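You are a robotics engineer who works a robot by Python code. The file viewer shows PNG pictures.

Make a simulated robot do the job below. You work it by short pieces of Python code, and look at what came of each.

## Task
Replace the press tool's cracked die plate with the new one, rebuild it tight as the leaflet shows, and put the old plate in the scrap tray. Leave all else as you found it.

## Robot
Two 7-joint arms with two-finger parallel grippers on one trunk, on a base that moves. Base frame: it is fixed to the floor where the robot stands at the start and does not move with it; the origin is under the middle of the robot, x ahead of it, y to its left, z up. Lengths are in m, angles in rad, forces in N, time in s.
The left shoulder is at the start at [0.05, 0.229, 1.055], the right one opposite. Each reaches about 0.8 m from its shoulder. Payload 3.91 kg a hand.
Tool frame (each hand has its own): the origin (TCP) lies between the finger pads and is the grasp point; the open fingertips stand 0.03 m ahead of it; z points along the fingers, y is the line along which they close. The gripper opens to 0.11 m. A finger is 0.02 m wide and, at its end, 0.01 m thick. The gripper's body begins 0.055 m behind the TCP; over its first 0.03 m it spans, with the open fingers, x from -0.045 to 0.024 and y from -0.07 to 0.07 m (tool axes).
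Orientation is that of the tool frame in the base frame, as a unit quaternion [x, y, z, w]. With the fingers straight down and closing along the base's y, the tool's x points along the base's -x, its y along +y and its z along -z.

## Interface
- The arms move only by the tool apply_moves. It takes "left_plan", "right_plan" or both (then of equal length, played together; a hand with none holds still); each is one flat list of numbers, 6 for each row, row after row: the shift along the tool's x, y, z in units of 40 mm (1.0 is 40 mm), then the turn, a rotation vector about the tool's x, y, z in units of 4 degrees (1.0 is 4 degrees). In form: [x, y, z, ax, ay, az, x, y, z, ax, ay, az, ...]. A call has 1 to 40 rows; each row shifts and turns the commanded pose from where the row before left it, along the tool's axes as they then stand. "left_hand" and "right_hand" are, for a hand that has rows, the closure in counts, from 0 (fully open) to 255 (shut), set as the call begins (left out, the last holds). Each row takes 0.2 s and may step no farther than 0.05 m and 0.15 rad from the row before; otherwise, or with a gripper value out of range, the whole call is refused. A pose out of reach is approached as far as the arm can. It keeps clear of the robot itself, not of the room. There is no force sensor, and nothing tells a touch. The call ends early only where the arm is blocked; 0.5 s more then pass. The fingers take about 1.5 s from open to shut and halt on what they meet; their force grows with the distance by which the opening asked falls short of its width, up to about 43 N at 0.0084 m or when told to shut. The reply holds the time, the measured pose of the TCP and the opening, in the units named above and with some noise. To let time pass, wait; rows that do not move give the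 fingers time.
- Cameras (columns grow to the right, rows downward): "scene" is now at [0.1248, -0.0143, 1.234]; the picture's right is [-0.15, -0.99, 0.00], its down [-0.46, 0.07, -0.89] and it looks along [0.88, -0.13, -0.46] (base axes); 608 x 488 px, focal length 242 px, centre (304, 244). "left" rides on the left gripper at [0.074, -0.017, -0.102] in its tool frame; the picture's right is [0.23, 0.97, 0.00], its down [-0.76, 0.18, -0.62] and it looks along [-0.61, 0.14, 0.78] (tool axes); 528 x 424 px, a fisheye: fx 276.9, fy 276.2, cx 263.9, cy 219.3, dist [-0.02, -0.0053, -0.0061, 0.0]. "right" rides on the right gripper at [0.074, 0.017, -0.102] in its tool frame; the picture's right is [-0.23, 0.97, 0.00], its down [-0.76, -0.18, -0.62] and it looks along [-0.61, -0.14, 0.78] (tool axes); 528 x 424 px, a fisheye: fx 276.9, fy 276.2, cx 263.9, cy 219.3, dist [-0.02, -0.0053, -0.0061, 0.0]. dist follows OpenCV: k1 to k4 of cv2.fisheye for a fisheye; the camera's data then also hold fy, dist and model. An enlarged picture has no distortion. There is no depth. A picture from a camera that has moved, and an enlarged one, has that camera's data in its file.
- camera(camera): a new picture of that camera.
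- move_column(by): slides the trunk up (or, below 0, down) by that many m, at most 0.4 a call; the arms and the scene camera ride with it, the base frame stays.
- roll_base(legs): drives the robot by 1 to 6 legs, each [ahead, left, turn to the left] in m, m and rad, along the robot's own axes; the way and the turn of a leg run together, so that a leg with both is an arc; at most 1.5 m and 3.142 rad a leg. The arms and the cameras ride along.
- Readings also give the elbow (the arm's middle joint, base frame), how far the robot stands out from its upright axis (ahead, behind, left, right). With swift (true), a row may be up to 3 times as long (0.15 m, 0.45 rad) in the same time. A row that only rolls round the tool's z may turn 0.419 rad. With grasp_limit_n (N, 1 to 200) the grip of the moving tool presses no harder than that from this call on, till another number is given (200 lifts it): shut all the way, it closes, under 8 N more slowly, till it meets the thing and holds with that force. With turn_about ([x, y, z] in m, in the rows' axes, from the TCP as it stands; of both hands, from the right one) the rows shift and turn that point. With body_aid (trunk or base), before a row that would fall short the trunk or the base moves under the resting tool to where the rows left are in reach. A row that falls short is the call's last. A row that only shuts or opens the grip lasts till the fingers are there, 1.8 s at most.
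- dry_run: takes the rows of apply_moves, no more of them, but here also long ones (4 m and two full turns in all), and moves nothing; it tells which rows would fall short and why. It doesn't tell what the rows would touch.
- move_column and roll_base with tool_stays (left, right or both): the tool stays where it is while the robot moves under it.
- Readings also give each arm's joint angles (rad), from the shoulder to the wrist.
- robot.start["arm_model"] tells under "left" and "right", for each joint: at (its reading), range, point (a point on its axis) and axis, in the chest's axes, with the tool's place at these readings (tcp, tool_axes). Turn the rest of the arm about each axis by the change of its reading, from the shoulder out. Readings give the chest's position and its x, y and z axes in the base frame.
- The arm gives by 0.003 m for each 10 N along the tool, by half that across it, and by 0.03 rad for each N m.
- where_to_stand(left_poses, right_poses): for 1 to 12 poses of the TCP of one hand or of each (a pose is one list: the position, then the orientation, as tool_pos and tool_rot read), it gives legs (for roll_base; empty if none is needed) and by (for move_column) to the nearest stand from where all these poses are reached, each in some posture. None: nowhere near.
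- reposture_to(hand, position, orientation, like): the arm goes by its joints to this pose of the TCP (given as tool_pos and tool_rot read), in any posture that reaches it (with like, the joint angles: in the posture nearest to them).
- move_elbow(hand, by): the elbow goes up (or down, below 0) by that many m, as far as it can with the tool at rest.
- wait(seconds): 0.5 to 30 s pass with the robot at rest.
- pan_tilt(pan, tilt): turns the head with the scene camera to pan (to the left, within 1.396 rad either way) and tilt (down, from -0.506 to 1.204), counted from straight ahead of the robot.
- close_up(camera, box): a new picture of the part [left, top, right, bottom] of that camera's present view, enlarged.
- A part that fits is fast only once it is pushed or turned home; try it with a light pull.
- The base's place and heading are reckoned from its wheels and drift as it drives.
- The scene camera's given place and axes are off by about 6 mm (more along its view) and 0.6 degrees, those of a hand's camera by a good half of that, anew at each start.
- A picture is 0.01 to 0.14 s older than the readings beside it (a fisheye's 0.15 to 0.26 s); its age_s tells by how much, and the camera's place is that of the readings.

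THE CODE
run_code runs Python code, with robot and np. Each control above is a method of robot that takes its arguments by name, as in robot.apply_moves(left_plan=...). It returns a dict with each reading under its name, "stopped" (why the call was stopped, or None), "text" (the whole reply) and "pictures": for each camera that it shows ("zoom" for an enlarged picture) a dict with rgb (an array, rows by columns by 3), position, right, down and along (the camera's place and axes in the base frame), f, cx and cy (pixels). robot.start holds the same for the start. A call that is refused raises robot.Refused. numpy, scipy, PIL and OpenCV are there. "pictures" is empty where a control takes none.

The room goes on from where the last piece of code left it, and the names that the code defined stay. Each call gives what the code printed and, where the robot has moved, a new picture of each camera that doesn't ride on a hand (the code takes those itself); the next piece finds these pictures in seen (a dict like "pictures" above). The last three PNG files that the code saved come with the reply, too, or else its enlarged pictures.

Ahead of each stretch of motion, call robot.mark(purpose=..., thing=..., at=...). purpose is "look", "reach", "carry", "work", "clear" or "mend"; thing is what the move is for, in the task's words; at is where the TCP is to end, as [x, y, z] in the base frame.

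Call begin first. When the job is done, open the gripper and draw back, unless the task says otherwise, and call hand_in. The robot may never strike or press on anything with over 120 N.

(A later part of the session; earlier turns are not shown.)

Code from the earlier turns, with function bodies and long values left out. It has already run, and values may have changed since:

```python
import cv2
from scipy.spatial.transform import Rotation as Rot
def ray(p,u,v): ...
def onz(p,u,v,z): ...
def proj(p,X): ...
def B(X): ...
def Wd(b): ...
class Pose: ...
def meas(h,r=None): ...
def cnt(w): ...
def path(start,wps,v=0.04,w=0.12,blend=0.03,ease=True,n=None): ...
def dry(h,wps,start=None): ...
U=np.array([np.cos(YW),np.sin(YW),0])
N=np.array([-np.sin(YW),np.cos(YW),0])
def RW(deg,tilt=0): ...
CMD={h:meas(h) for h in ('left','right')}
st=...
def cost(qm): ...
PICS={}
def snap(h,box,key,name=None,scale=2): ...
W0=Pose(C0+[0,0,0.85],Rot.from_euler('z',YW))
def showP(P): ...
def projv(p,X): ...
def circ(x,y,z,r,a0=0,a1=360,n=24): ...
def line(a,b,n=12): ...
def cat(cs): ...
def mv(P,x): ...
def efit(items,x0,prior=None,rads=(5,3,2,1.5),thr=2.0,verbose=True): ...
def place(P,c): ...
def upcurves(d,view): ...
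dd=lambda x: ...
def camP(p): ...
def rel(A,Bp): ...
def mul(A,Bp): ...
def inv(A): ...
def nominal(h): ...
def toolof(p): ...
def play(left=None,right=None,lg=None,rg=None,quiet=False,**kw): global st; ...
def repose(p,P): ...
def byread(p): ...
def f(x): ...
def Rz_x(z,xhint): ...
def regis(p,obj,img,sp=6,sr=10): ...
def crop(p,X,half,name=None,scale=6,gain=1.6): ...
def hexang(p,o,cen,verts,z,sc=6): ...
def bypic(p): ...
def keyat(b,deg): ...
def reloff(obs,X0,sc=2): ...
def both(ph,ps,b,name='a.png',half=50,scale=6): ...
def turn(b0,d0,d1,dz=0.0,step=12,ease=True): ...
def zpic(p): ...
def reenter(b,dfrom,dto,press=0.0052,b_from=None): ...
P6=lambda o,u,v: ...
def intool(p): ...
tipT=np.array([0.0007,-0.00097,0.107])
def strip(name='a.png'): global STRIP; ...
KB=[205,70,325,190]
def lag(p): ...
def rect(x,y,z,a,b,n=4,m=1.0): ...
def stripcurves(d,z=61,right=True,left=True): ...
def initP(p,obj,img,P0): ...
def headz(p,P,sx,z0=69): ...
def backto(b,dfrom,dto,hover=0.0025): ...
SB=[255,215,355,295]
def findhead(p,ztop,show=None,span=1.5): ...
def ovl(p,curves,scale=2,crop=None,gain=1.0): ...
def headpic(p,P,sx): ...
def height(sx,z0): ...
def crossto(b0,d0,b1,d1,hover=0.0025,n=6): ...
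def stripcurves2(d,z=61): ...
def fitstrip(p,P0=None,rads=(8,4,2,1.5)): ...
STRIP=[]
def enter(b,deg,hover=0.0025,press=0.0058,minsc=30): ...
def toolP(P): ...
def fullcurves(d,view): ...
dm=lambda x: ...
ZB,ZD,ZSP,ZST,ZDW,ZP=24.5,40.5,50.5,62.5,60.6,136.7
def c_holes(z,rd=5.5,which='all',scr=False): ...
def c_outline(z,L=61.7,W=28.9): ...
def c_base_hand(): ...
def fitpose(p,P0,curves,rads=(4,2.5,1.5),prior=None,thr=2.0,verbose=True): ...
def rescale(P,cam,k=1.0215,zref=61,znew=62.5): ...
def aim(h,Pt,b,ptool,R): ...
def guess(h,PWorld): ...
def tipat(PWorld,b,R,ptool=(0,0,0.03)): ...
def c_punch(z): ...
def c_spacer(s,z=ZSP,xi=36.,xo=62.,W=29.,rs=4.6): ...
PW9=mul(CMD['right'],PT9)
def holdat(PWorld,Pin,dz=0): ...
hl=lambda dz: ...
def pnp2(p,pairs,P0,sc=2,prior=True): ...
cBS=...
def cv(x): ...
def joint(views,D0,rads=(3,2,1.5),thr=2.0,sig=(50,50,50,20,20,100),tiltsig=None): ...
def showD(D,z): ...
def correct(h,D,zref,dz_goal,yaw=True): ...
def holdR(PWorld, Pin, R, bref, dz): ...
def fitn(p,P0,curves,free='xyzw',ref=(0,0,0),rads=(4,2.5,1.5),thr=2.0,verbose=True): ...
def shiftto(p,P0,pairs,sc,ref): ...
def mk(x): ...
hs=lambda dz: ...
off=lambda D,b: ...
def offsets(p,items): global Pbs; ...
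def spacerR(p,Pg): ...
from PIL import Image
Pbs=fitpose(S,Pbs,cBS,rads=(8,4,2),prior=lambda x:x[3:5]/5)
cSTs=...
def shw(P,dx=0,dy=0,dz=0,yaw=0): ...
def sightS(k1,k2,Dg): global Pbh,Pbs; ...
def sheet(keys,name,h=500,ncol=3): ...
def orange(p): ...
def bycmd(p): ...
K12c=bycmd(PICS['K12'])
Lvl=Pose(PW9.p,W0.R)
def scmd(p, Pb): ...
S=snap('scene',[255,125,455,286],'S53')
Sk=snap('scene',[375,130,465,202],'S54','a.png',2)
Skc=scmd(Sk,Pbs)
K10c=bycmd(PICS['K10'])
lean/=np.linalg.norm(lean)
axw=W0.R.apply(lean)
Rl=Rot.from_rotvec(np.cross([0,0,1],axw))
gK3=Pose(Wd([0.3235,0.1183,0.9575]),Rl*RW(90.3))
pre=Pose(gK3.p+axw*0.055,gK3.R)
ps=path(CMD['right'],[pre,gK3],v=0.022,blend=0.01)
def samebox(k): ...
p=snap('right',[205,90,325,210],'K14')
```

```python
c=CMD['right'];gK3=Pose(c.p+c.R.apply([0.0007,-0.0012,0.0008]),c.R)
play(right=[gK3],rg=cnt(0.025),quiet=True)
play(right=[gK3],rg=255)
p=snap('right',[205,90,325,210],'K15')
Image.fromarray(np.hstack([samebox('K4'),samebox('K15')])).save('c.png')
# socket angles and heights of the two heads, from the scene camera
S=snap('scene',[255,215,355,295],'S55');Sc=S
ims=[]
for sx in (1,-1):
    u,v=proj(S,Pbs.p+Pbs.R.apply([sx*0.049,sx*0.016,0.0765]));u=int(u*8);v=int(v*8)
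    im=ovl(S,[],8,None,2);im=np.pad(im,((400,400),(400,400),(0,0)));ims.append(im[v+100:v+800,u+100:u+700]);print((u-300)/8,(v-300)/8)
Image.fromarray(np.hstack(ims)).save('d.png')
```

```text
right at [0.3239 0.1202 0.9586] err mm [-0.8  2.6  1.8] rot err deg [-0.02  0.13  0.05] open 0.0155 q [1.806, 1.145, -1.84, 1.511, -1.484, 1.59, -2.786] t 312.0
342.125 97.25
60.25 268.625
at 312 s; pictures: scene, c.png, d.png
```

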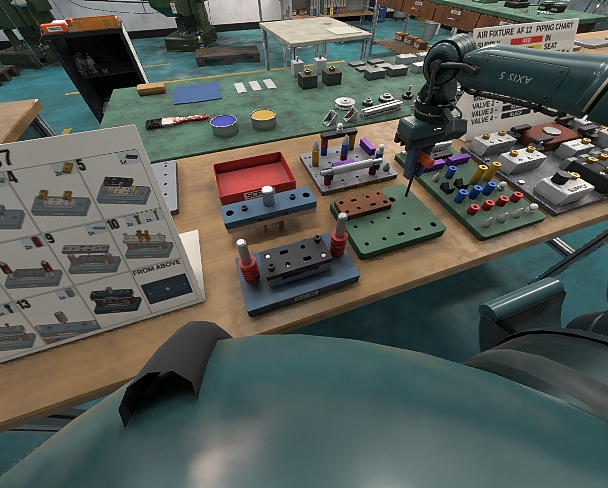

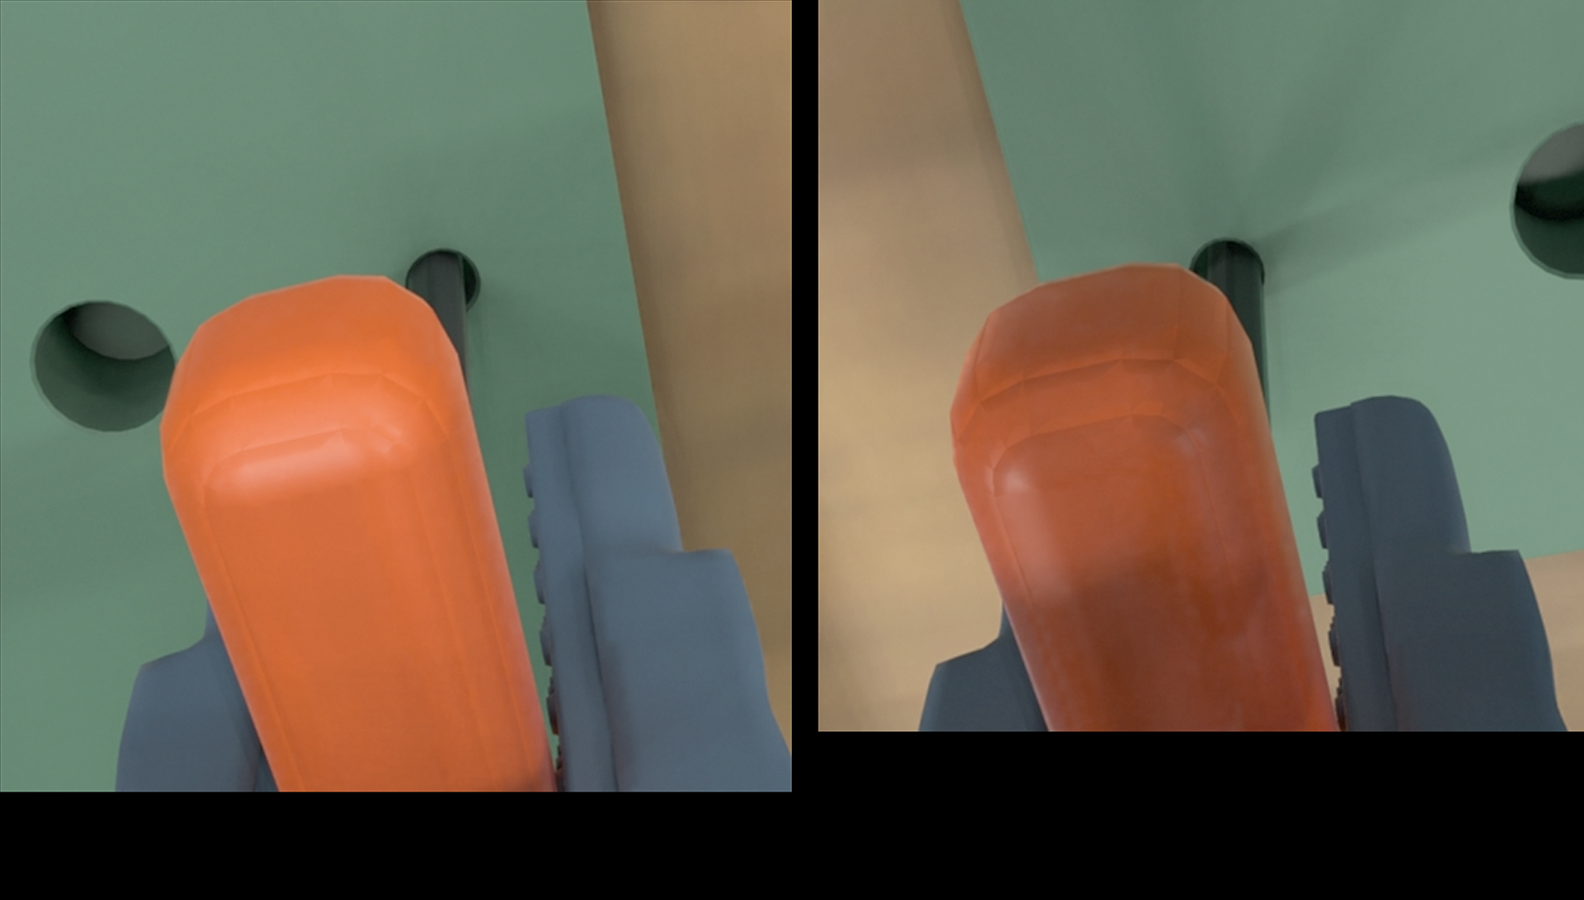

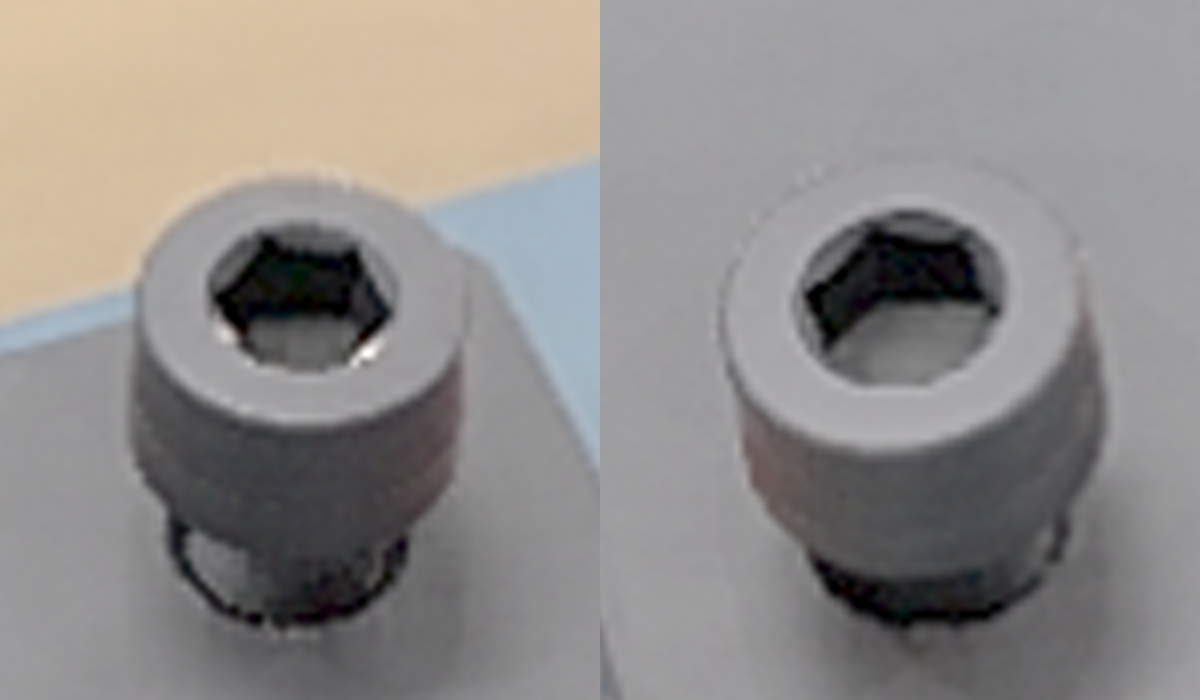

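```python
S=PICS['S55'];Sc=scmd(S,Pbs)
zt_=Lvl.p[2]+0.0765
print(hexang(Sc,(342.125,97.25),(303,303),[(213,298),(266,234),(356,244),(392,313)],zt_-0.0003,8))
print(hexang(Sc,(60.25,268.625),(303,304),[(205,290),(268,226),(368,236),(397,310)],zt_-0.0003,8))
def headfit(S,Pb,sx,z0):
    def c(x): return place(Pb,cat([circ(sx*49+x[1],sx*16,x[0],6.5,170,320,24),circ(sx*49+x[1],sx*16,x[0]-8,6.5,185,300,20)]))
    best=None
    for z in (z0-1,z0,z0+1):
        x=efit([(S,c)],[z,0],rads=(2.5,1.5),thr=0.8,verbose=False);n=sum(e[2].sum() for e in efit.E);sc=(np.abs(efit.s.fun[:n])<1.5).sum()
        if best is None or sc>best[0]: best=(sc,x)
    return np.round(best[1],2),best[0]
print(headfit(S,Pbs,1,76),headfit(S,Pbs,-1,76))
S14=PICS['S14'];Pb14=fitpose(S14,Pbs,cBS,rads=(12,8,4,2),prior=lambda x:x[3:5]/5)
print('original tight',headfit(S14,Pb14,1,70.5),headfit(S14,Pb14,-1,70.5))
Image.fromarray(ovl(S14,[place(Pb14,cat(cBS+cSTs))])).save('a.png')
```

```text
(array([0.0524, 0.0197, 0.9203]), [(np.float64(31.8), np.float64(3.48)), (np.float64(29.3), np.float64(3.99)), (np.float64(36.6), np.float64(3.91)), (np.float64(36.0), np.float64(3.44))])
(array([-0.0457, -0.0124,  0.9203]), [(np.float64(27.7), np.float64(3.65)), (np.float64(34.5), np.float64(3.85)), (np.float64(37.3), np.float64(3.67)), (np.float64(39.3), np.float64(3.29))])
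(array([76.81,  0.01]), np.int64(33)) (array([76.83,  0.04]), np.int64(34))
edges 105 of 105 median px 0.09
original tight (array([70.56,  0.12]), np.int64(41)) (array([70.41,  0.14]), np.int64(37))
at 312 s; pictures: a.png
```

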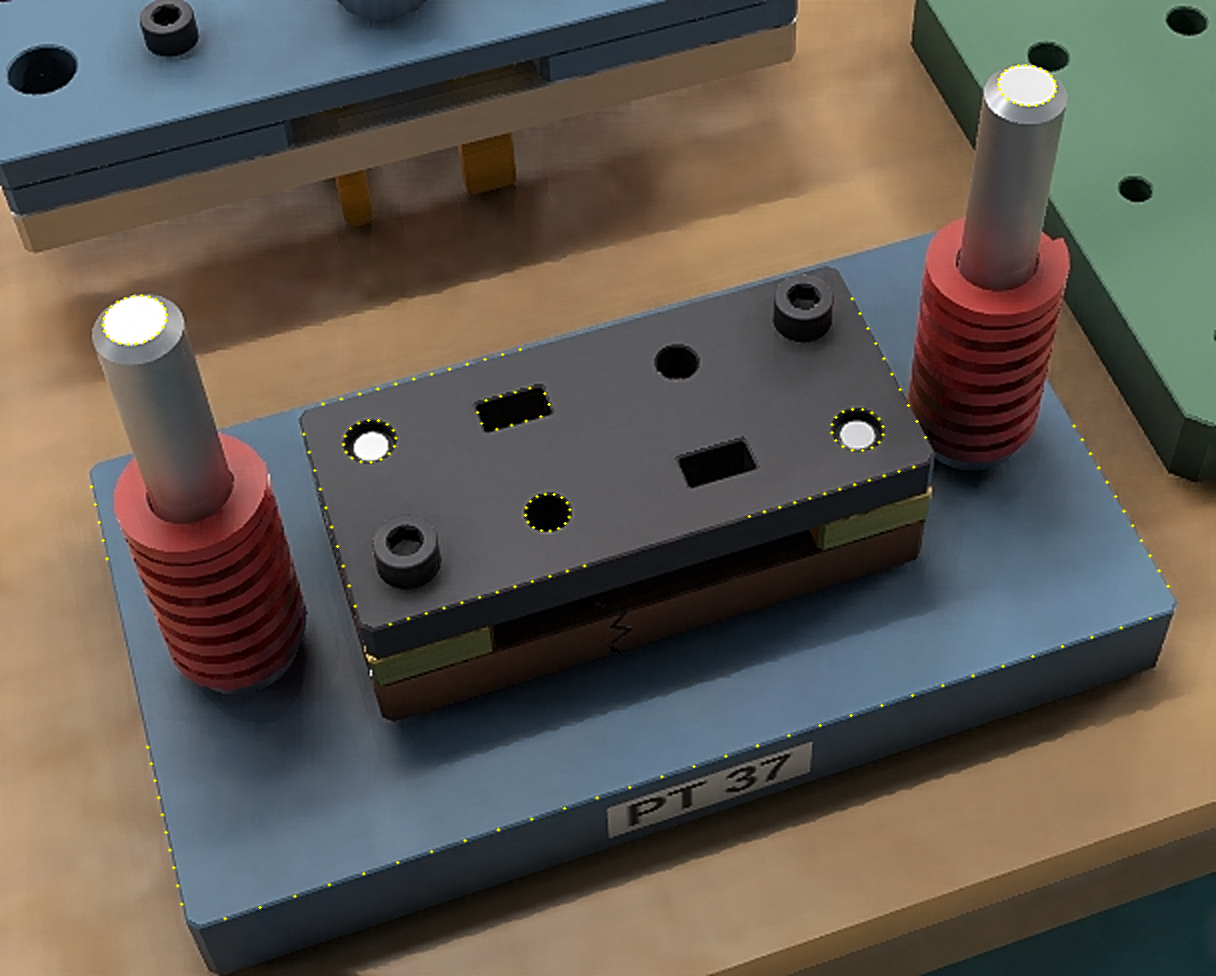

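```python
bBR=np.array([0.052,0.0196,0.925])
goal=keyat(bBR+[0,0,0.005],153)
c=CMD['right']
out=Pose(c.p+axw*0.035,c.R)
robot.mark(purpose='carry',thing='hex key to the back-right screw',at=[float(x) for x in keyat(bBR,153).p])
ps=path(c,[out],v=0.015,ease=False)
ps+=path(out,[Pose(Wd([0.29,0.108,1.085]),RW(100)),keyat([0.075,0.04,1.000],150),keyat(bBR+[0,0,0.05],153),goal],v=0.035,w=0.13,blend=0.03)
print(dry('right',[out,Pose(Wd([0.29,0.108,1.085]),RW(100)),keyat([0.075,0.04,1.000],150),goal]))
play(right=ps+[ps[-1]]*2)
p=snap('right',KB,'K16')
S=snap('scene',[285,212,345,260],'S56','a.png',2)
Image.fromarray(np.hstack([ovl(PICS['K6'],[],1.5,gain=1.8),ovl(p,[],1.5,gain=1.8)])).save('b.png')
```

```text
every row is in reach
right at [0.0508 0.0225 1.0388] err mm [-0.1  3.5  1.8] rot err deg [ 0.16  0.04 -0.01] open 0.0155 q [1.895, 0.787, -1.618, 2.073, -1.285, 1.62, -2.946] t 315.9
at 316 s; pictures: scene, a.png, b.png
```

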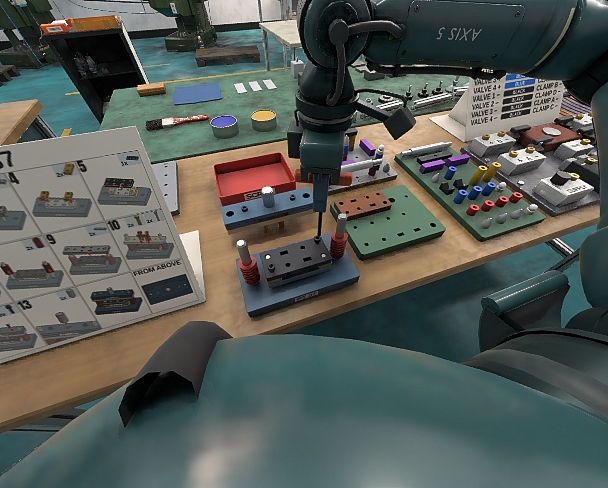

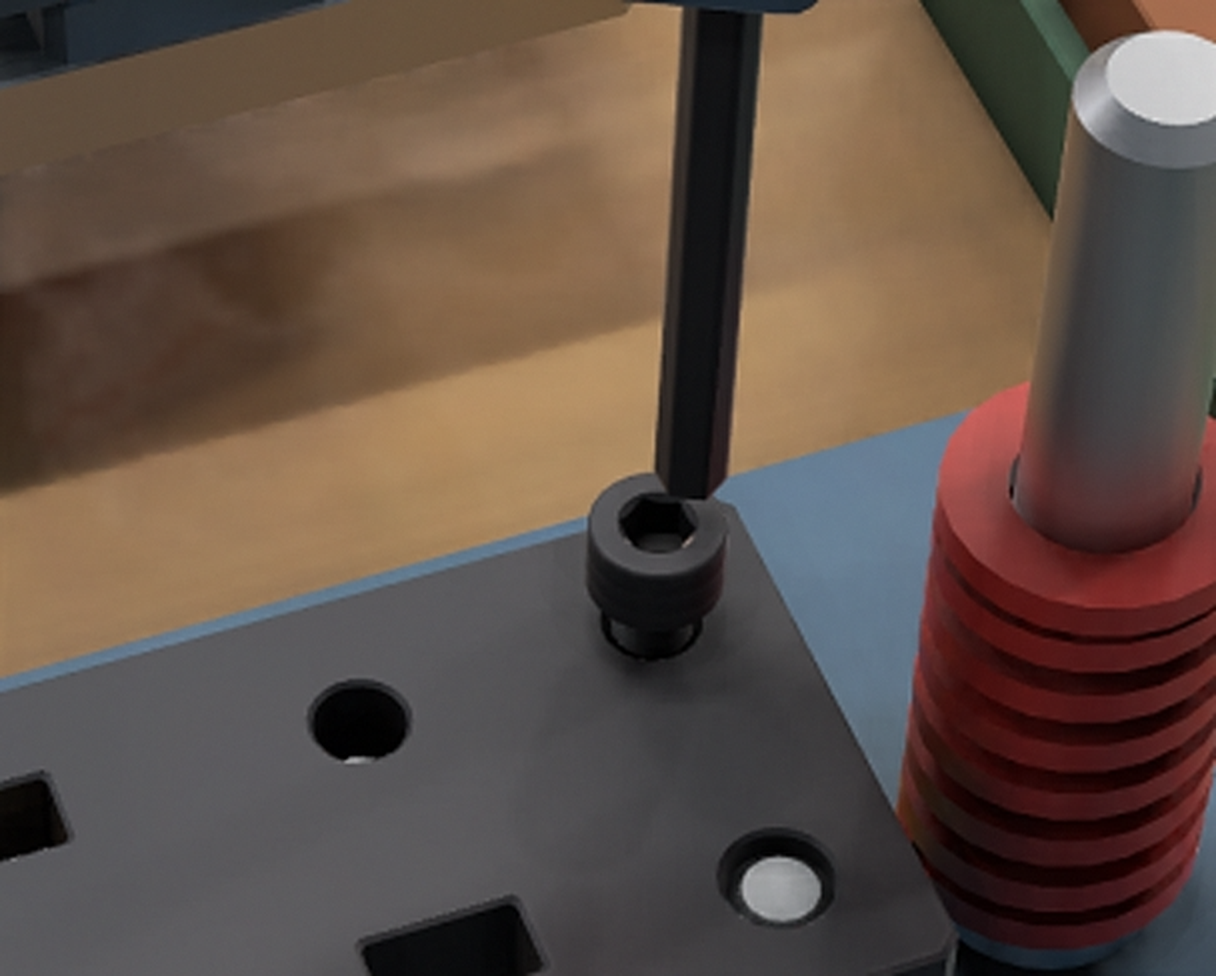

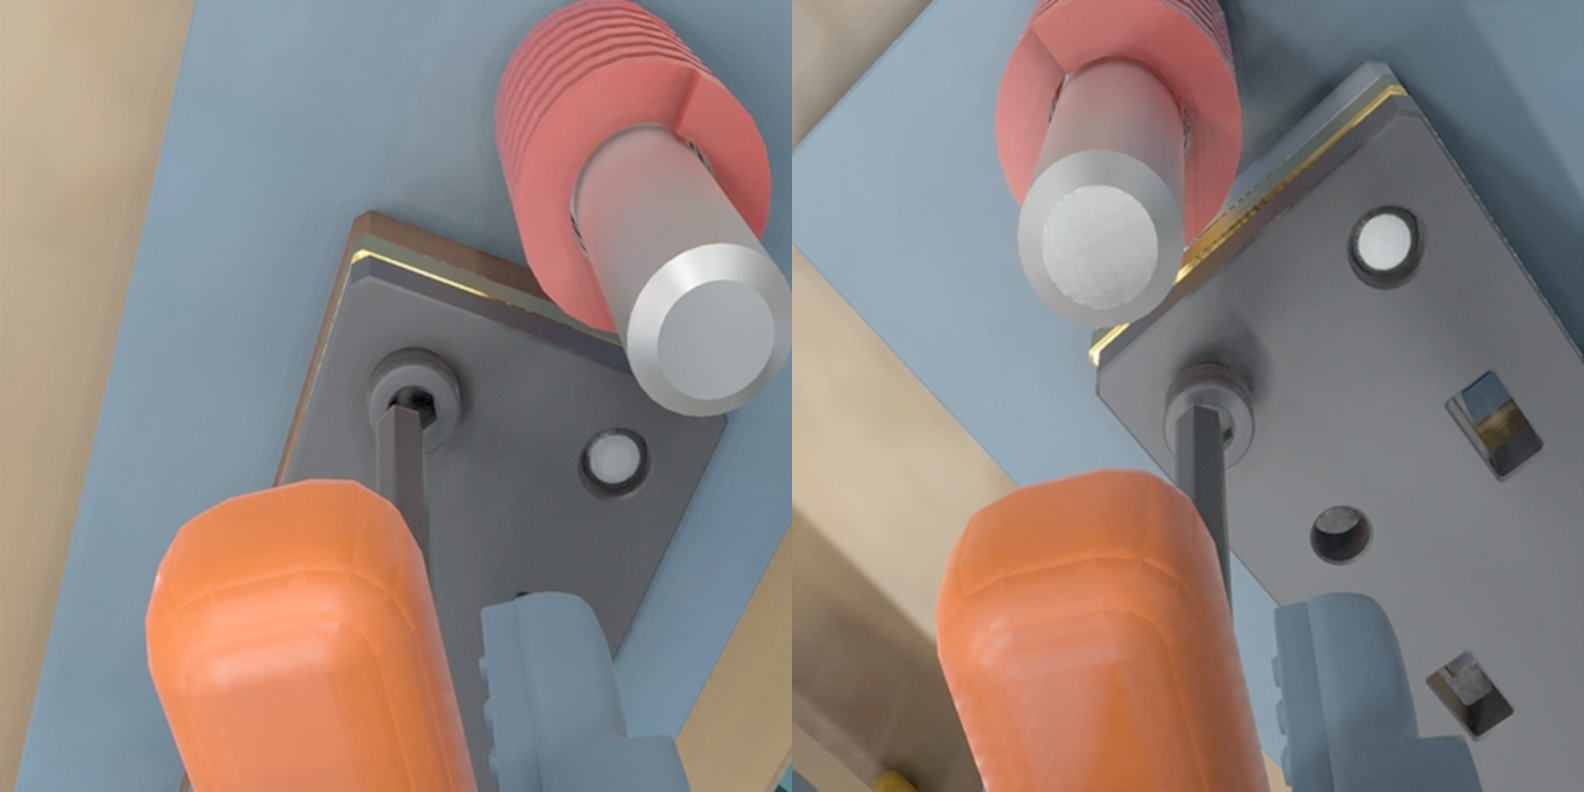

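```python
def hexc(x,y,z,a0=0,r=3.464):
    V=[(x+r*np.cos(np.radians(a0+60*i)),y+r*np.sin(np.radians(a0+60*i)),z) for i in range(7)]
    return [line(V[i],V[i+1],5) for i in range(6)]
ims=[]
for k in ['K10','K16']:
    q=intool(PICS[k]);u,v=proj(q,tipT);u=int(u*6);v=int(v*6)
    ims.append(ovl(q,[cat(hexc(*(tipT*1000)))],6,[u-300,v-300,u+300,v+300],2));print(u-300,v-300)
Image.fromarray(np.hstack(ims)).save('b.png')
```

```text
1299 1413
1299 1413
at 316 s; pictures: b.png
```

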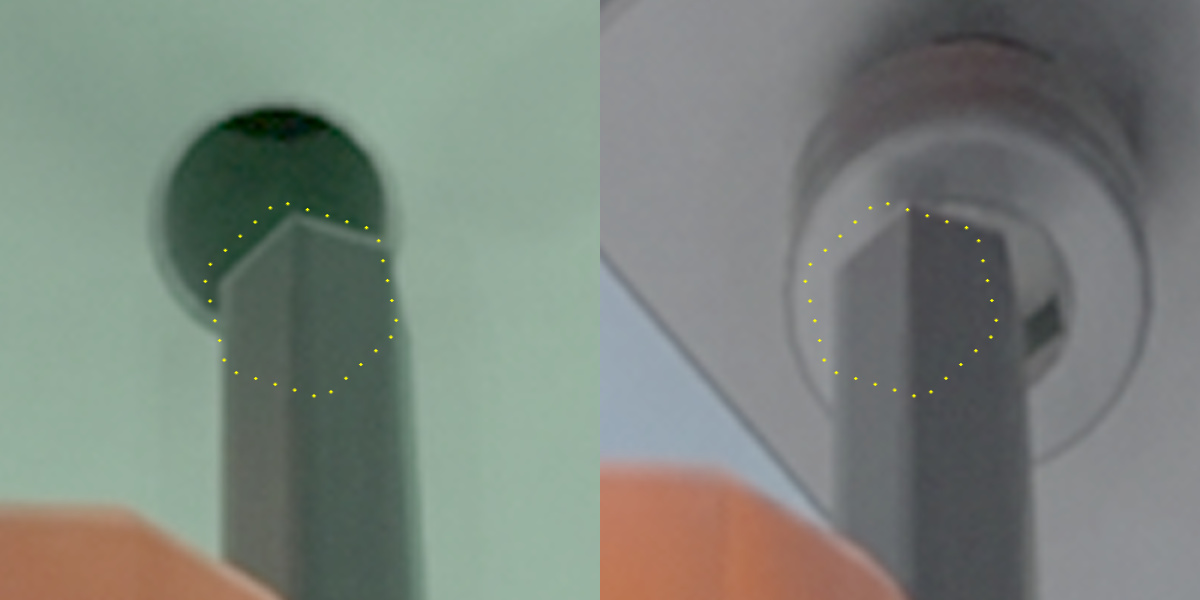

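```python
Hc=bycmd(PICS['K16']);Sc=scmd(PICS['S56'],Pbs)
X0=Wd(bBR)
d,res=reloff([(Hc,((1299+326)/3,(1413+302)/3),((1299+369.5)/3,(1413+296)/3)),(Sc,(691,473),(657,523))],X0);print(d,res)
q=intool(PICS['K16'])
for z in (106,107,108,109,110):
    r0=np.array(q['position']);dr=ray(q,(1299+326)/6,(1413+302)/6);dr=dr[1] if isinstance(dr,tuple) else dr
    print(z,np.round((r0+dr*(z/1000-r0[2])/dr[2])*1000,2))
# the press in this hand picture
cK=[circ(49,-16,ZST,5.5,n=16),circ(19,14,ZST,4.6,n=16),rect(18,-14,ZST,7.5,4.1),circ(86.1,0,ZP,5.5),line((61.7,-25,ZST),(61.7,5,ZST),10),line((30,-28.9,ZST),(58,-28.9,ZST),10),line((45,28.9,ZST),(58,28.9,ZST),6),line((110,30,ZB),(110,56,ZB),8),line((85,59.9,ZB),(105,59.9,ZB),8)]
P,e=pnp2(q,[((49,-16,ZST),(595,247)),((19,14,ZST),(549,536)),((18,-14,ZST),(703,425)),((86.1,0,ZP),(308,246))],guess('right',Lvl),sc=1.5);print(e)
P=fitpose(q,P,cK,prior=lambda x:x[3:5]/5);print('head in tool',np.round((P.p+P.R.apply([0.049,0.016,0.0768]))*1000,2))
print(findhead(PICS['K16'],(P.p+P.R.apply([0.049,0.016,0.0768]))[2]*1000,span=2.5));strip()
```

```text
[-2.7677  0.3541 -6.5486] [-0.3267  2.3826  1.885   1.2537]
106 [  0.82  -0.08 106.  ]
107 [  0.47  -0.15 107.  ]
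108 [  0.11  -0.23 108.  ]
109 [ -0.24  -0.3  109.  ]
110 [ -0.6   -0.37 110.  ]
1.1
edges 101 of 110 median px 0.37
head in tool [ -2.74   0.73 114.61]
(array([2.4702, 2.0585]), np.int64(40))
at 316 s; pictures: a.png
```

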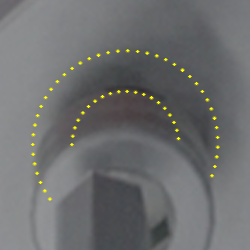

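```python
tipT=np.array([0.1,-0.23,108.1])/1000;AX=np.array([0.1,-0.23]);TZ=108.1
c=CMD['right'];bBR=B(c.p+c.R.apply(tipT))+np.array([-2.87,0.4,-6.5])/1000;print(bBR)
def enter(b,deg,hover=0.0025,press=0.0058,minsc=30):
    p=snap('right',KB,'Kh');x,sc=findhead(p,TZ+hover*1000)
    d=RW(deg).apply(np.r_[x-AX,0]/1000);d=np.array([d@U,d@N,0])
    print(' hover offset',np.round(d[:2]*1000,2),'score',sc,'lag',round(lag(p),1),end=' | ')
    if sc<minsc or np.linalg.norm(d)>0.003: return b,False
    b2=np.array(b)+d
    play(right=[keyat(b2+[0,0,z],deg) for z in (hover-0.0007,0.0003,-0.0025,-press,-press)],quiet=True)
    p=snap('right',KB,'Kin');x,sc=findhead(p,TZ-4.6,span=0.7);L=lag(p)
    ok=(L<press*1000-2.2) or ((L<press*1000-1.2) and np.linalg.norm(x-AX)<0.7 and sc>minsc)
    print('in: offset',np.round(x-AX,2),'score',sc,'lag',round(L,1),'ok',ok,'t',st['time'])
    return b2,ok
robot.mark(purpose='work',thing='back-right screw, screw it in with the hex key',at=[float(x) for x in keyat(bBR-[0,0,0.0058],153).p])
play(right=[keyat(bBR+[0,0,z],153) for z in (0.004,0.0025,0.0025,0.0025)],quiet=True)
bBR,ok=enter(bBR,153);strip('b.png')
S=snap('scene',[285,212,345,260],'S57','a.png',2)
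```

```text
[0.0483 0.0196 0.9224]
 hover offset [-0.26  0.67] score 42 lag 1.8 | in: offset [0.24 0.02] score 46 lag 4.3 ok True t 317.9
at 318 s; pictures: scene, b.png, a.png
```

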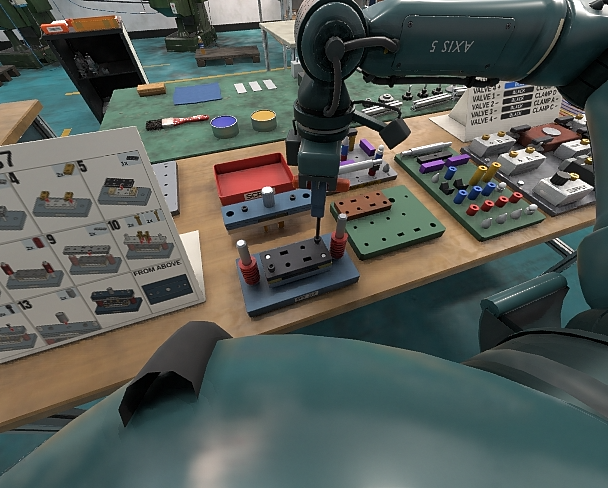

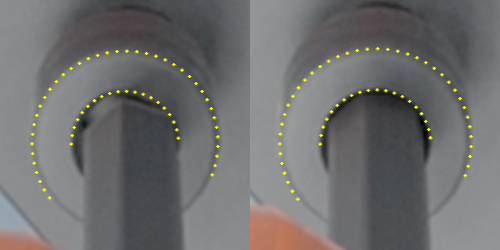

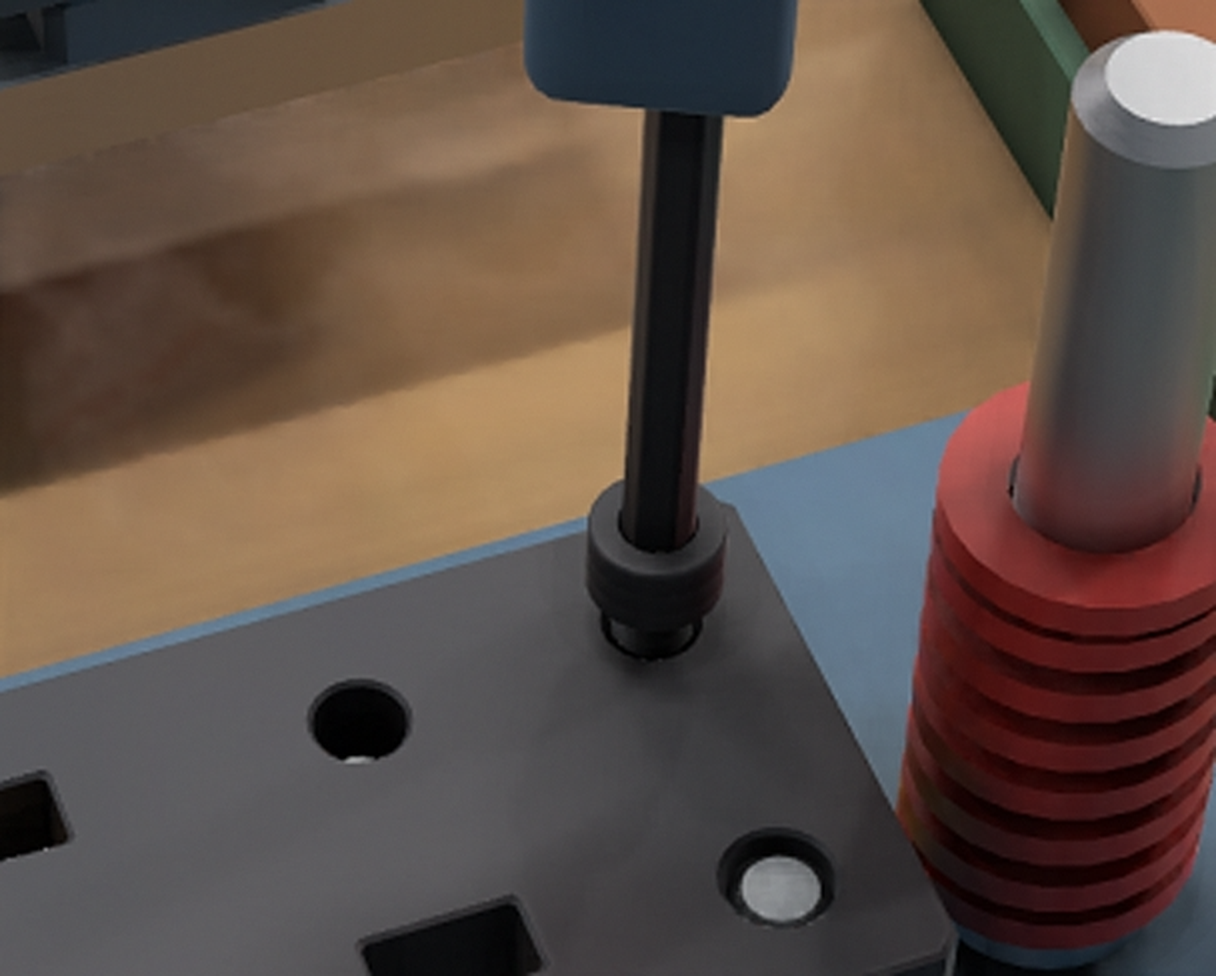

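```python
def R2(d): a=np.radians(d);return np.array([[np.cos(a),-np.sin(a)],[np.sin(a),np.cos(a)]])
e2=np.linalg.solve(np.eye(2)-R2(153),np.array([2.6,-1.0]))/1000
def keyat(b,deg):
    R=RW(deg);return Pose(Wd(np.array(b)+np.r_[(R2(deg)-R2(153))@e2,0])-R.apply(tipT),R)
def heights(key='Sx'):
    global Pbs
    S=snap('scene',[225,205,365,317],key);Pbs=fitpose(S,Pbs,cBS,rads=(8,4,2),prior=lambda x:x[3:5]/5,verbose=False)
    return S
def head_now(sx,z0):
    heights();S=snap('scene',SB,'Sy');h=headfit(S,Pbs,sx,z0)
    u,v=proj(S,Pbs.p+Pbs.R.apply([sx*0.049,sx*0.016,0.070]));u=int(u*4);v=int(v*4);STRIP.append(ovl(S,[],4,[u-125,v-125,u+125,v+125],2))
    return h
PR=0.0052
def stroke(b,d0,d1,dz):
    ps=turn(np.array(b)-[0,0,PR],d0,d1,dz=dz,step=21)
    play(right=ps+[ps[-1]]);return np.array(b)+[0,0,dz]
heights();P_before=Pbs;print(showP(Pbs))
bBR=stroke(bBR,153,-155,-0.00104)
p=snap('right',KB,'Kin');print(findhead(p,TZ-4.2,span=0.7),lag(p))
print(head_now(1,75.8),showP(Pbs));strip('b.png')
```

```text
[  0.52   1.39 850.52] zyx [-0.01 -0.15 -0.4 ]
right at [0.0482 0.0226 1.026 ] err mm [0.4 3.8 1.7] rot err deg [-0.11  0.01  0.01] open 0.0155 q [2.353, 0.651, -2.183, 2.079, -1.061, 1.241, 2.292] t 321.6
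(array([ 0.3484, -0.0518]), np.int64(49)) 2.4853352222468095
(array([75.85, -0.04]), np.int64(32)) [  0.42   1.52 850.38] zyx [-0.   -0.15 -0.41]
at 322 s; pictures: scene, b.png
```

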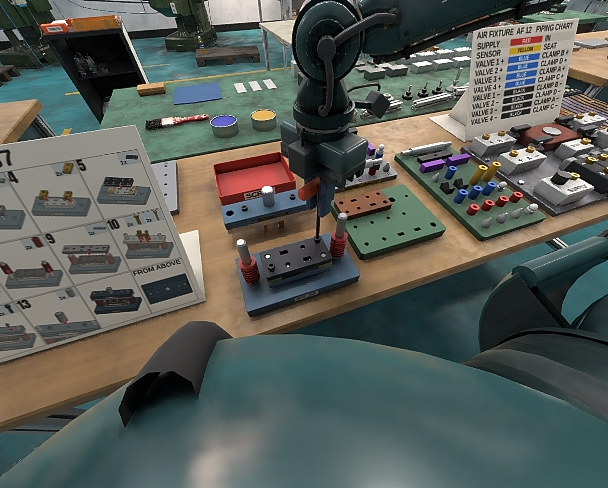

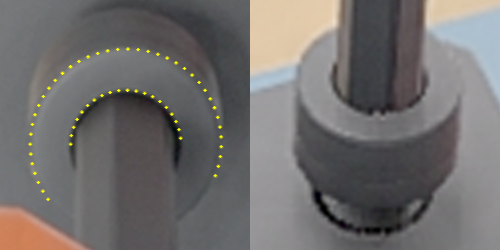

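```python
nB=1
def cycle(b,sx,z0,d1=-155):
    backto(b,-155,153)
    b,ok=enter(b,153,press=PR+0.0004)
    if not ok: return b,False
    b=stroke(b,153,d1,-0.00104)
    print('  head',head_now(sx,z0),showP(Pbs))
    return b,True
while nB<5:
    bBR,ok=cycle(bBR,1,76.8-1.04*(nB+1))
    if not ok: break
    nB+=1
print(nB,bBR);strip('b.png')
```

```text
hover offset [0.02 0.33] score 45 lag 0.7 | in: offset [0.31 0.19] score 52 lag 3.4 ok True t 326.6
right at [0.0475 0.0224 1.0247] err mm [-0.4  3.3  1.5] rot err deg [0.13 0.1  0.13] open 0.0155 q [2.307, 0.672, -2.138, 2.084, -1.1, 1.269, 2.318] t 330.3
  head (array([74.6 ,  0.07]), np.int64(29)) [  0.4    1.51 850.5 ] zyx [-0.   -0.16 -0.4 ]
 hover offset [-0.04 -0.42] score 48 lag 1.9 | in: offset [0.28 0.15] score 47 lag 3.3 ok True t 335.3
right at [0.0482 0.0218 1.0246] err mm [0.4 3.1 2.4] rot err deg [-0.13 -0.1  -0.57] open 0.0155 q [2.264, 0.693, -2.082, 2.079, -1.121, 1.312, 2.323] t 338.9
  head (array([73.5 ,  0.11]), np.int64(26)) [  0.53   1.59 850.34] zyx [-0.   -0.15 -0.42]
 hover offset [-0.48  0.06] score 39 lag 0.2 | in: offset [1.46 0.26] score 49 lag 7.5 ok False t 343.8
3 [0.0475 0.0203 0.9193]
at 344 s; pictures: scene, b.png
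```

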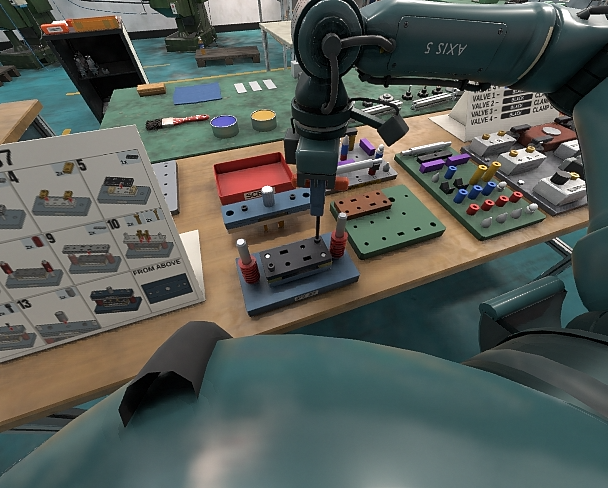

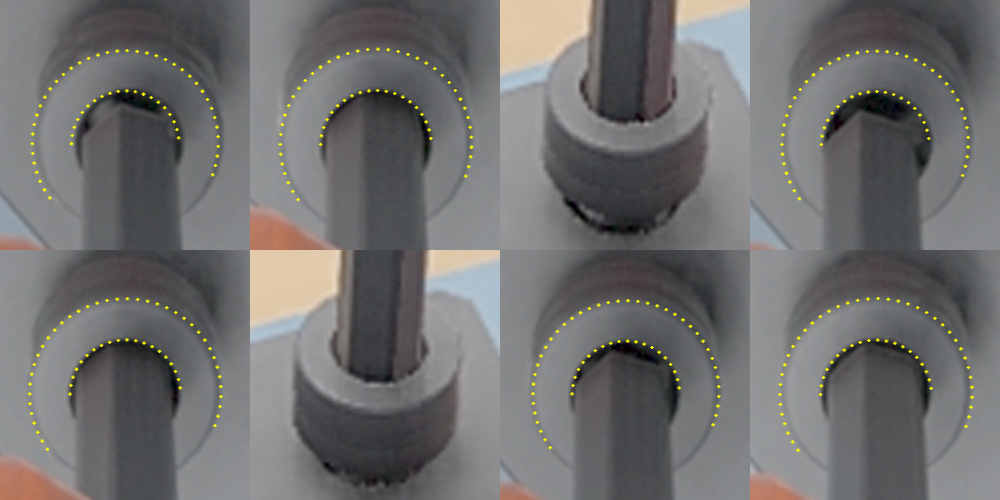

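```python
b=bBR
play(right=[keyat(b+[0,0,-0.0035],150),keyat(b+[0,0,-0.004],147),keyat(b+[0,0,-PR],145),keyat(b+[0,0,-PR],145)])
p=snap('right',KB,'Kin');print(findhead(p,TZ-4.2,span=0.7),lag(p));strip('b.png')
```

```text
right at [0.0467 0.0241 1.0247] err mm [-0.7  3.8  2.5] rot err deg [ 0.04  0.25 -0.31] open 0.0155 q [1.836, 0.777, -1.595, 2.075, -1.328, 1.625, -2.798] t 344.7
(array([ 0.3293, -0.2497]), np.int64(47)) 3.3383548855272505
at 345 s; pictures: scene, b.png
```

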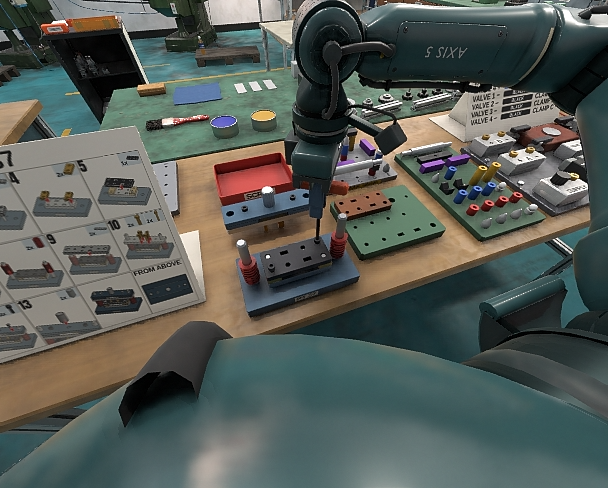

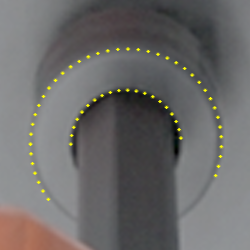

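```python
bBR=stroke(bBR,145,-155,-0.00104);nB=4
print('  head',head_now(1,72.6),showP(Pbs))
DE=150
def cycle(b,sx,z0,d1=-155):
    backto(b,-155,DE)
    b,ok=enter(b,DE,press=PR+0.0004)
    if not ok: return b,False
    b=stroke(b,DE,d1,-0.00104*(DE-d1)/305)
    print('  head',head_now(sx,z0),showP(Pbs))
    return b,True
bBR,ok=cycle(bBR,1,71.5);nB+=ok
print(nB,bBR);strip('b.png')
```

```text
right at [0.0476 0.0221 1.0236] err mm [0.3 3.4 2.5] rot err deg [-0.21  0.25 -0.44] open 0.0155 q [2.218, 0.703, -2.042, 2.082, -1.155, 1.337, 2.346] t 348.3
  head (array([72.34,  0.17]), np.int64(36)) [  0.57   1.48 850.33] zyx [-0.01 -0.15 -0.41]
 hover offset [-0.04  0.34] score 51 lag 0.5 | in: offset [0.27 0.18] score 49 lag 4.5 ok False t 353.2
4 [0.0475 0.0206 0.9182]
at 353 s; pictures: scene, b.png
```

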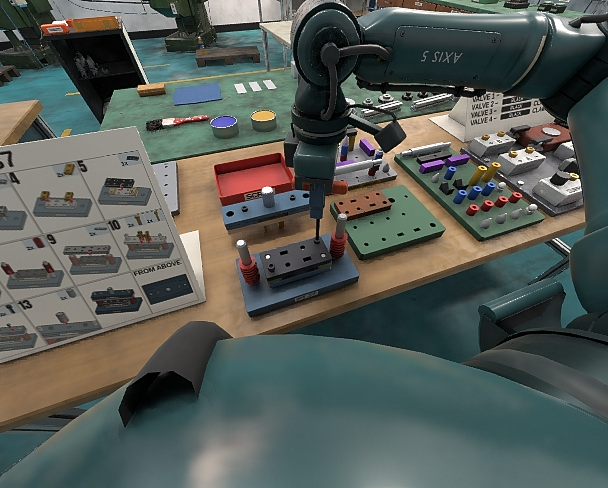

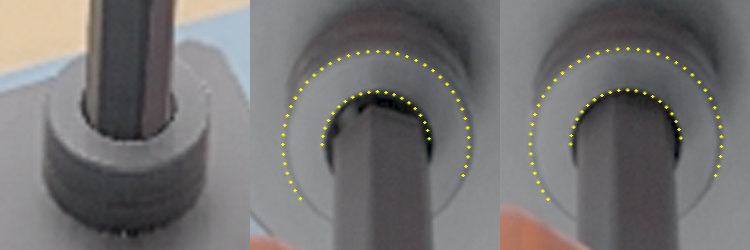

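```python
def enter(b,deg,hover=0.0025,press=0.0056,minsc=30):
    p=snap('right',KB,'Kh');x,sc=findhead(p,TZ+hover*1000)
    d=RW(deg).apply(np.r_[x-AX,0]/1000);d=np.array([d@U,d@N,0])
    print(' hover offset',np.round(d[:2]*1000,2),'score',sc,'lag',round(lag(p),1),end=' | ')
    if sc<minsc or np.linalg.norm(d)>0.003: return b,False
    b2=np.array(b)+d
    play(right=[keyat(b2+[0,0,z],deg) for z in (hover-0.0007,0.0003,-0.0025,-press,-press)],quiet=True)
    p=snap('right',KB,'Kin');x,sc=findhead(p,TZ-4.6,span=0.7);L=lag(p)
    ok=(L<3.0) or (L<5.8 and np.linalg.norm(x-AX)<0.75 and sc>minsc)
    print('in: offset',np.round(x-AX,2),'score',sc,'lag',round(L,1),'ok',ok,'t',st['time'])
    return b2,ok
bBR=stroke(bBR,DE,-155,-0.00104);nB=5
h=head_now(1,71.5);print('  head',h,showP(Pbs))
strip('b.png')
S=snap('scene',[295,222,335,254],'S58');Image.fromarray(ovl(S,[],2,gain=2)).save('a.png')
```

```text
right at [0.0469 0.0227 1.0237] err mm [-0.4  3.6  3.6] rot err deg [-0.09  0.24 -0.21] open 0.0155 q [2.182, 0.714, -2.0, 2.08, -1.176, 1.365, 2.363] t 356.9
  head (array([71.42,  0.12]), np.int64(39)) [  0.44   1.5  850.45] zyx [-0.01 -0.16 -0.41]
at 357 s; pictures: scene, b.png, a.png
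```

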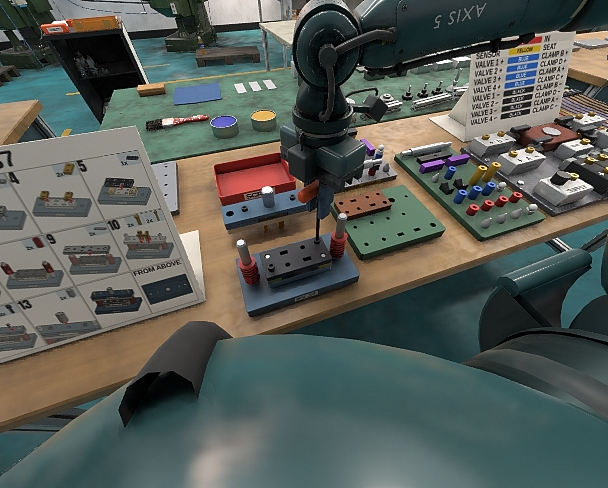

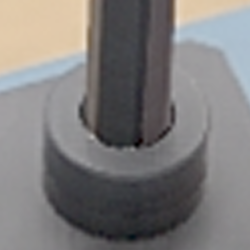

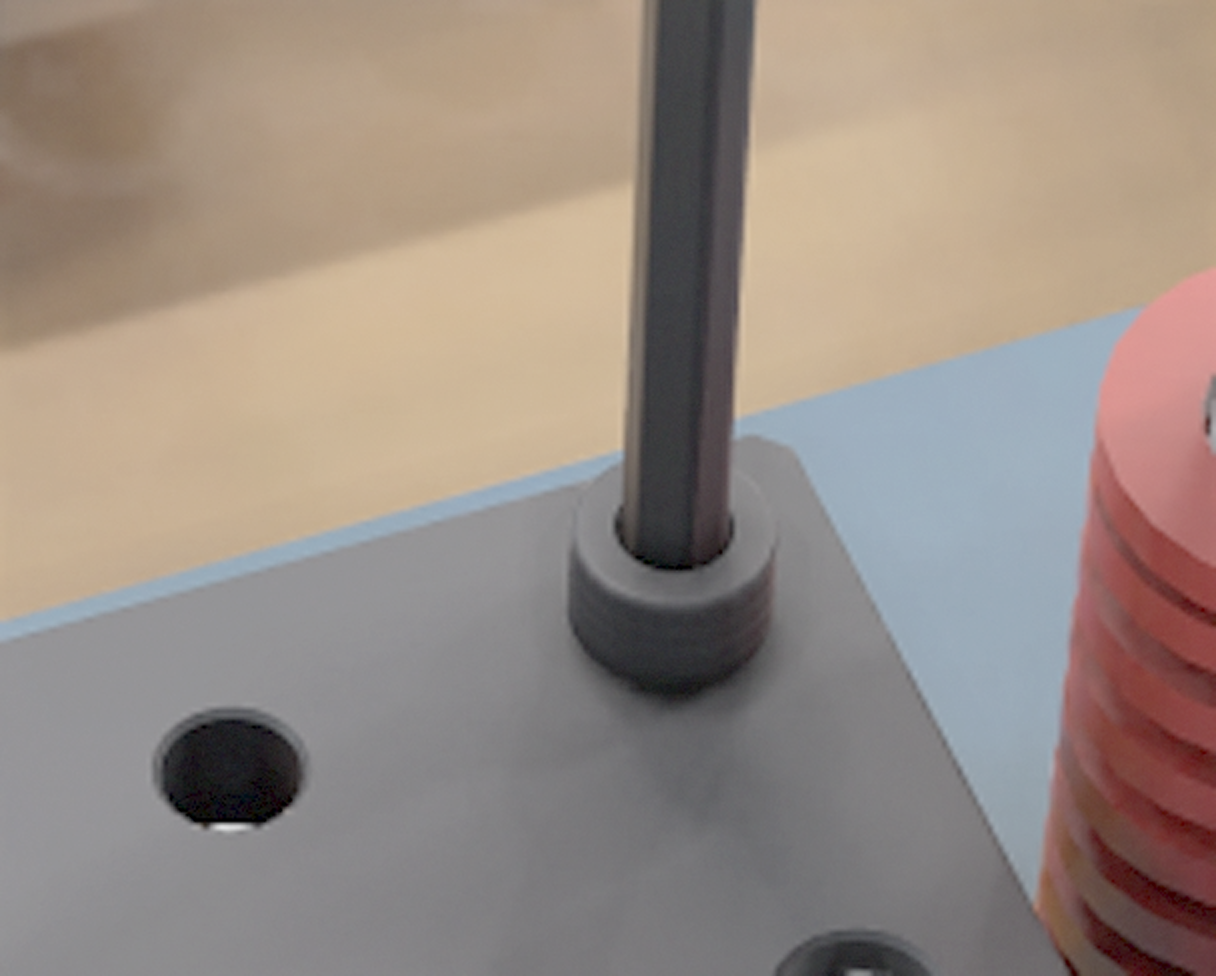

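```python
backto(bBR,-155,DE)
bBR,ok=enter(bBR,DE)
def status():
    m=meas('right');c=CMD['right'];e=np.degrees((c.R.inv()*m.R).as_rotvec());return np.round(e,2),st['right_opening']
if ok:
    bBR=stroke(bBR,DE,-75,-0.00104*225/305);dcur=-75
    print('  head',head_now(1,70.7),showP(Pbs),status())
strip('b.png')
```

```text
hover offset [-1.21  0.6 ] score 38 lag 0.0 | in: offset [0.58 0.38] score 49 lag 3.6 ok True t 361.9
right at [0.0483 0.0231 1.0223] err mm [0.4 4.2 3. ] rot err deg [-0.6  -0.13 -0.57] open 0.0151 q [2.04, 0.754, -1.831, 2.079, -1.246, 1.48, 1.0] t 364.8
  head (array([70.79,  0.02]), np.int64(40)) [  0.38   1.51 850.43] zyx [-0.01 -0.16 -0.43] (array([-0.6 , -0.13, -0.57]), 0.0151)
at 365 s; pictures: scene, b.png
```

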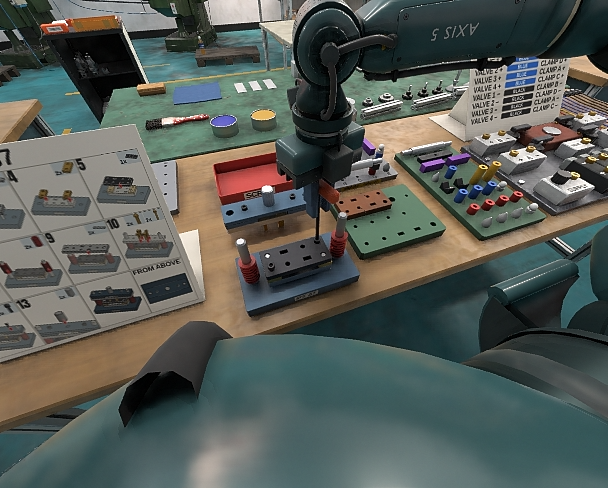

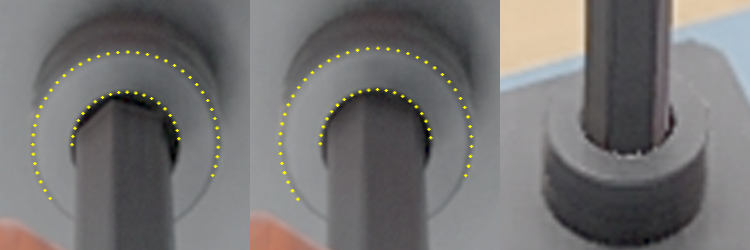

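```python
def snug(b,d,dmin=-178,step=15,lim=1.5,olim=0.0175):
    while d>dmin:
        d1=max(d-step,dmin);b=np.array(b)+[0,0,-0.00125*(d-d1)/360];d=d1
        play(right=[keyat(b-[0,0,PR],d)],quiet=True)
        e,o=status();print(d,e,o,st['right_joint angles'][6],st['time'])
        if e[2]<-lim or o>olim or st['stopped']: break
    return b,d
bBR,dcur=snug(bBR,dcur)
p=snap('right',KB,'Kt','a.png',2)
print('  head',head_now(1,70.5),showP(Pbs),status());strip('b.png')
```

```text
-90 [-0.46 -0.1  -0.61] 0.0151 1.258 365.5
-105 [-0.69  0.24 -0.76] 0.0151 1.51 366.0
-120 [-0.68  0.44 -1.17] 0.0152 1.766 366.6
-135 [-0.41  0.89 -0.87] 0.0152 2.026 367.3
-150 [-0.29  0.93 -0.96] 0.0152 2.278 367.9
-165 [ 0.15  0.79 -1.07] 0.0152 2.529 368.5
-178 [ 0.02  0.83 -1.11] 0.0152 2.745 369.2
  head (array([70.62,  0.06]), np.int64(40)) [  0.58   1.64 850.29] zyx [ 0.01 -0.15 -0.42] (array([ 0.02,  0.83, -1.11]), 0.0152)
at 369 s; pictures: scene, a.png, b.png
```

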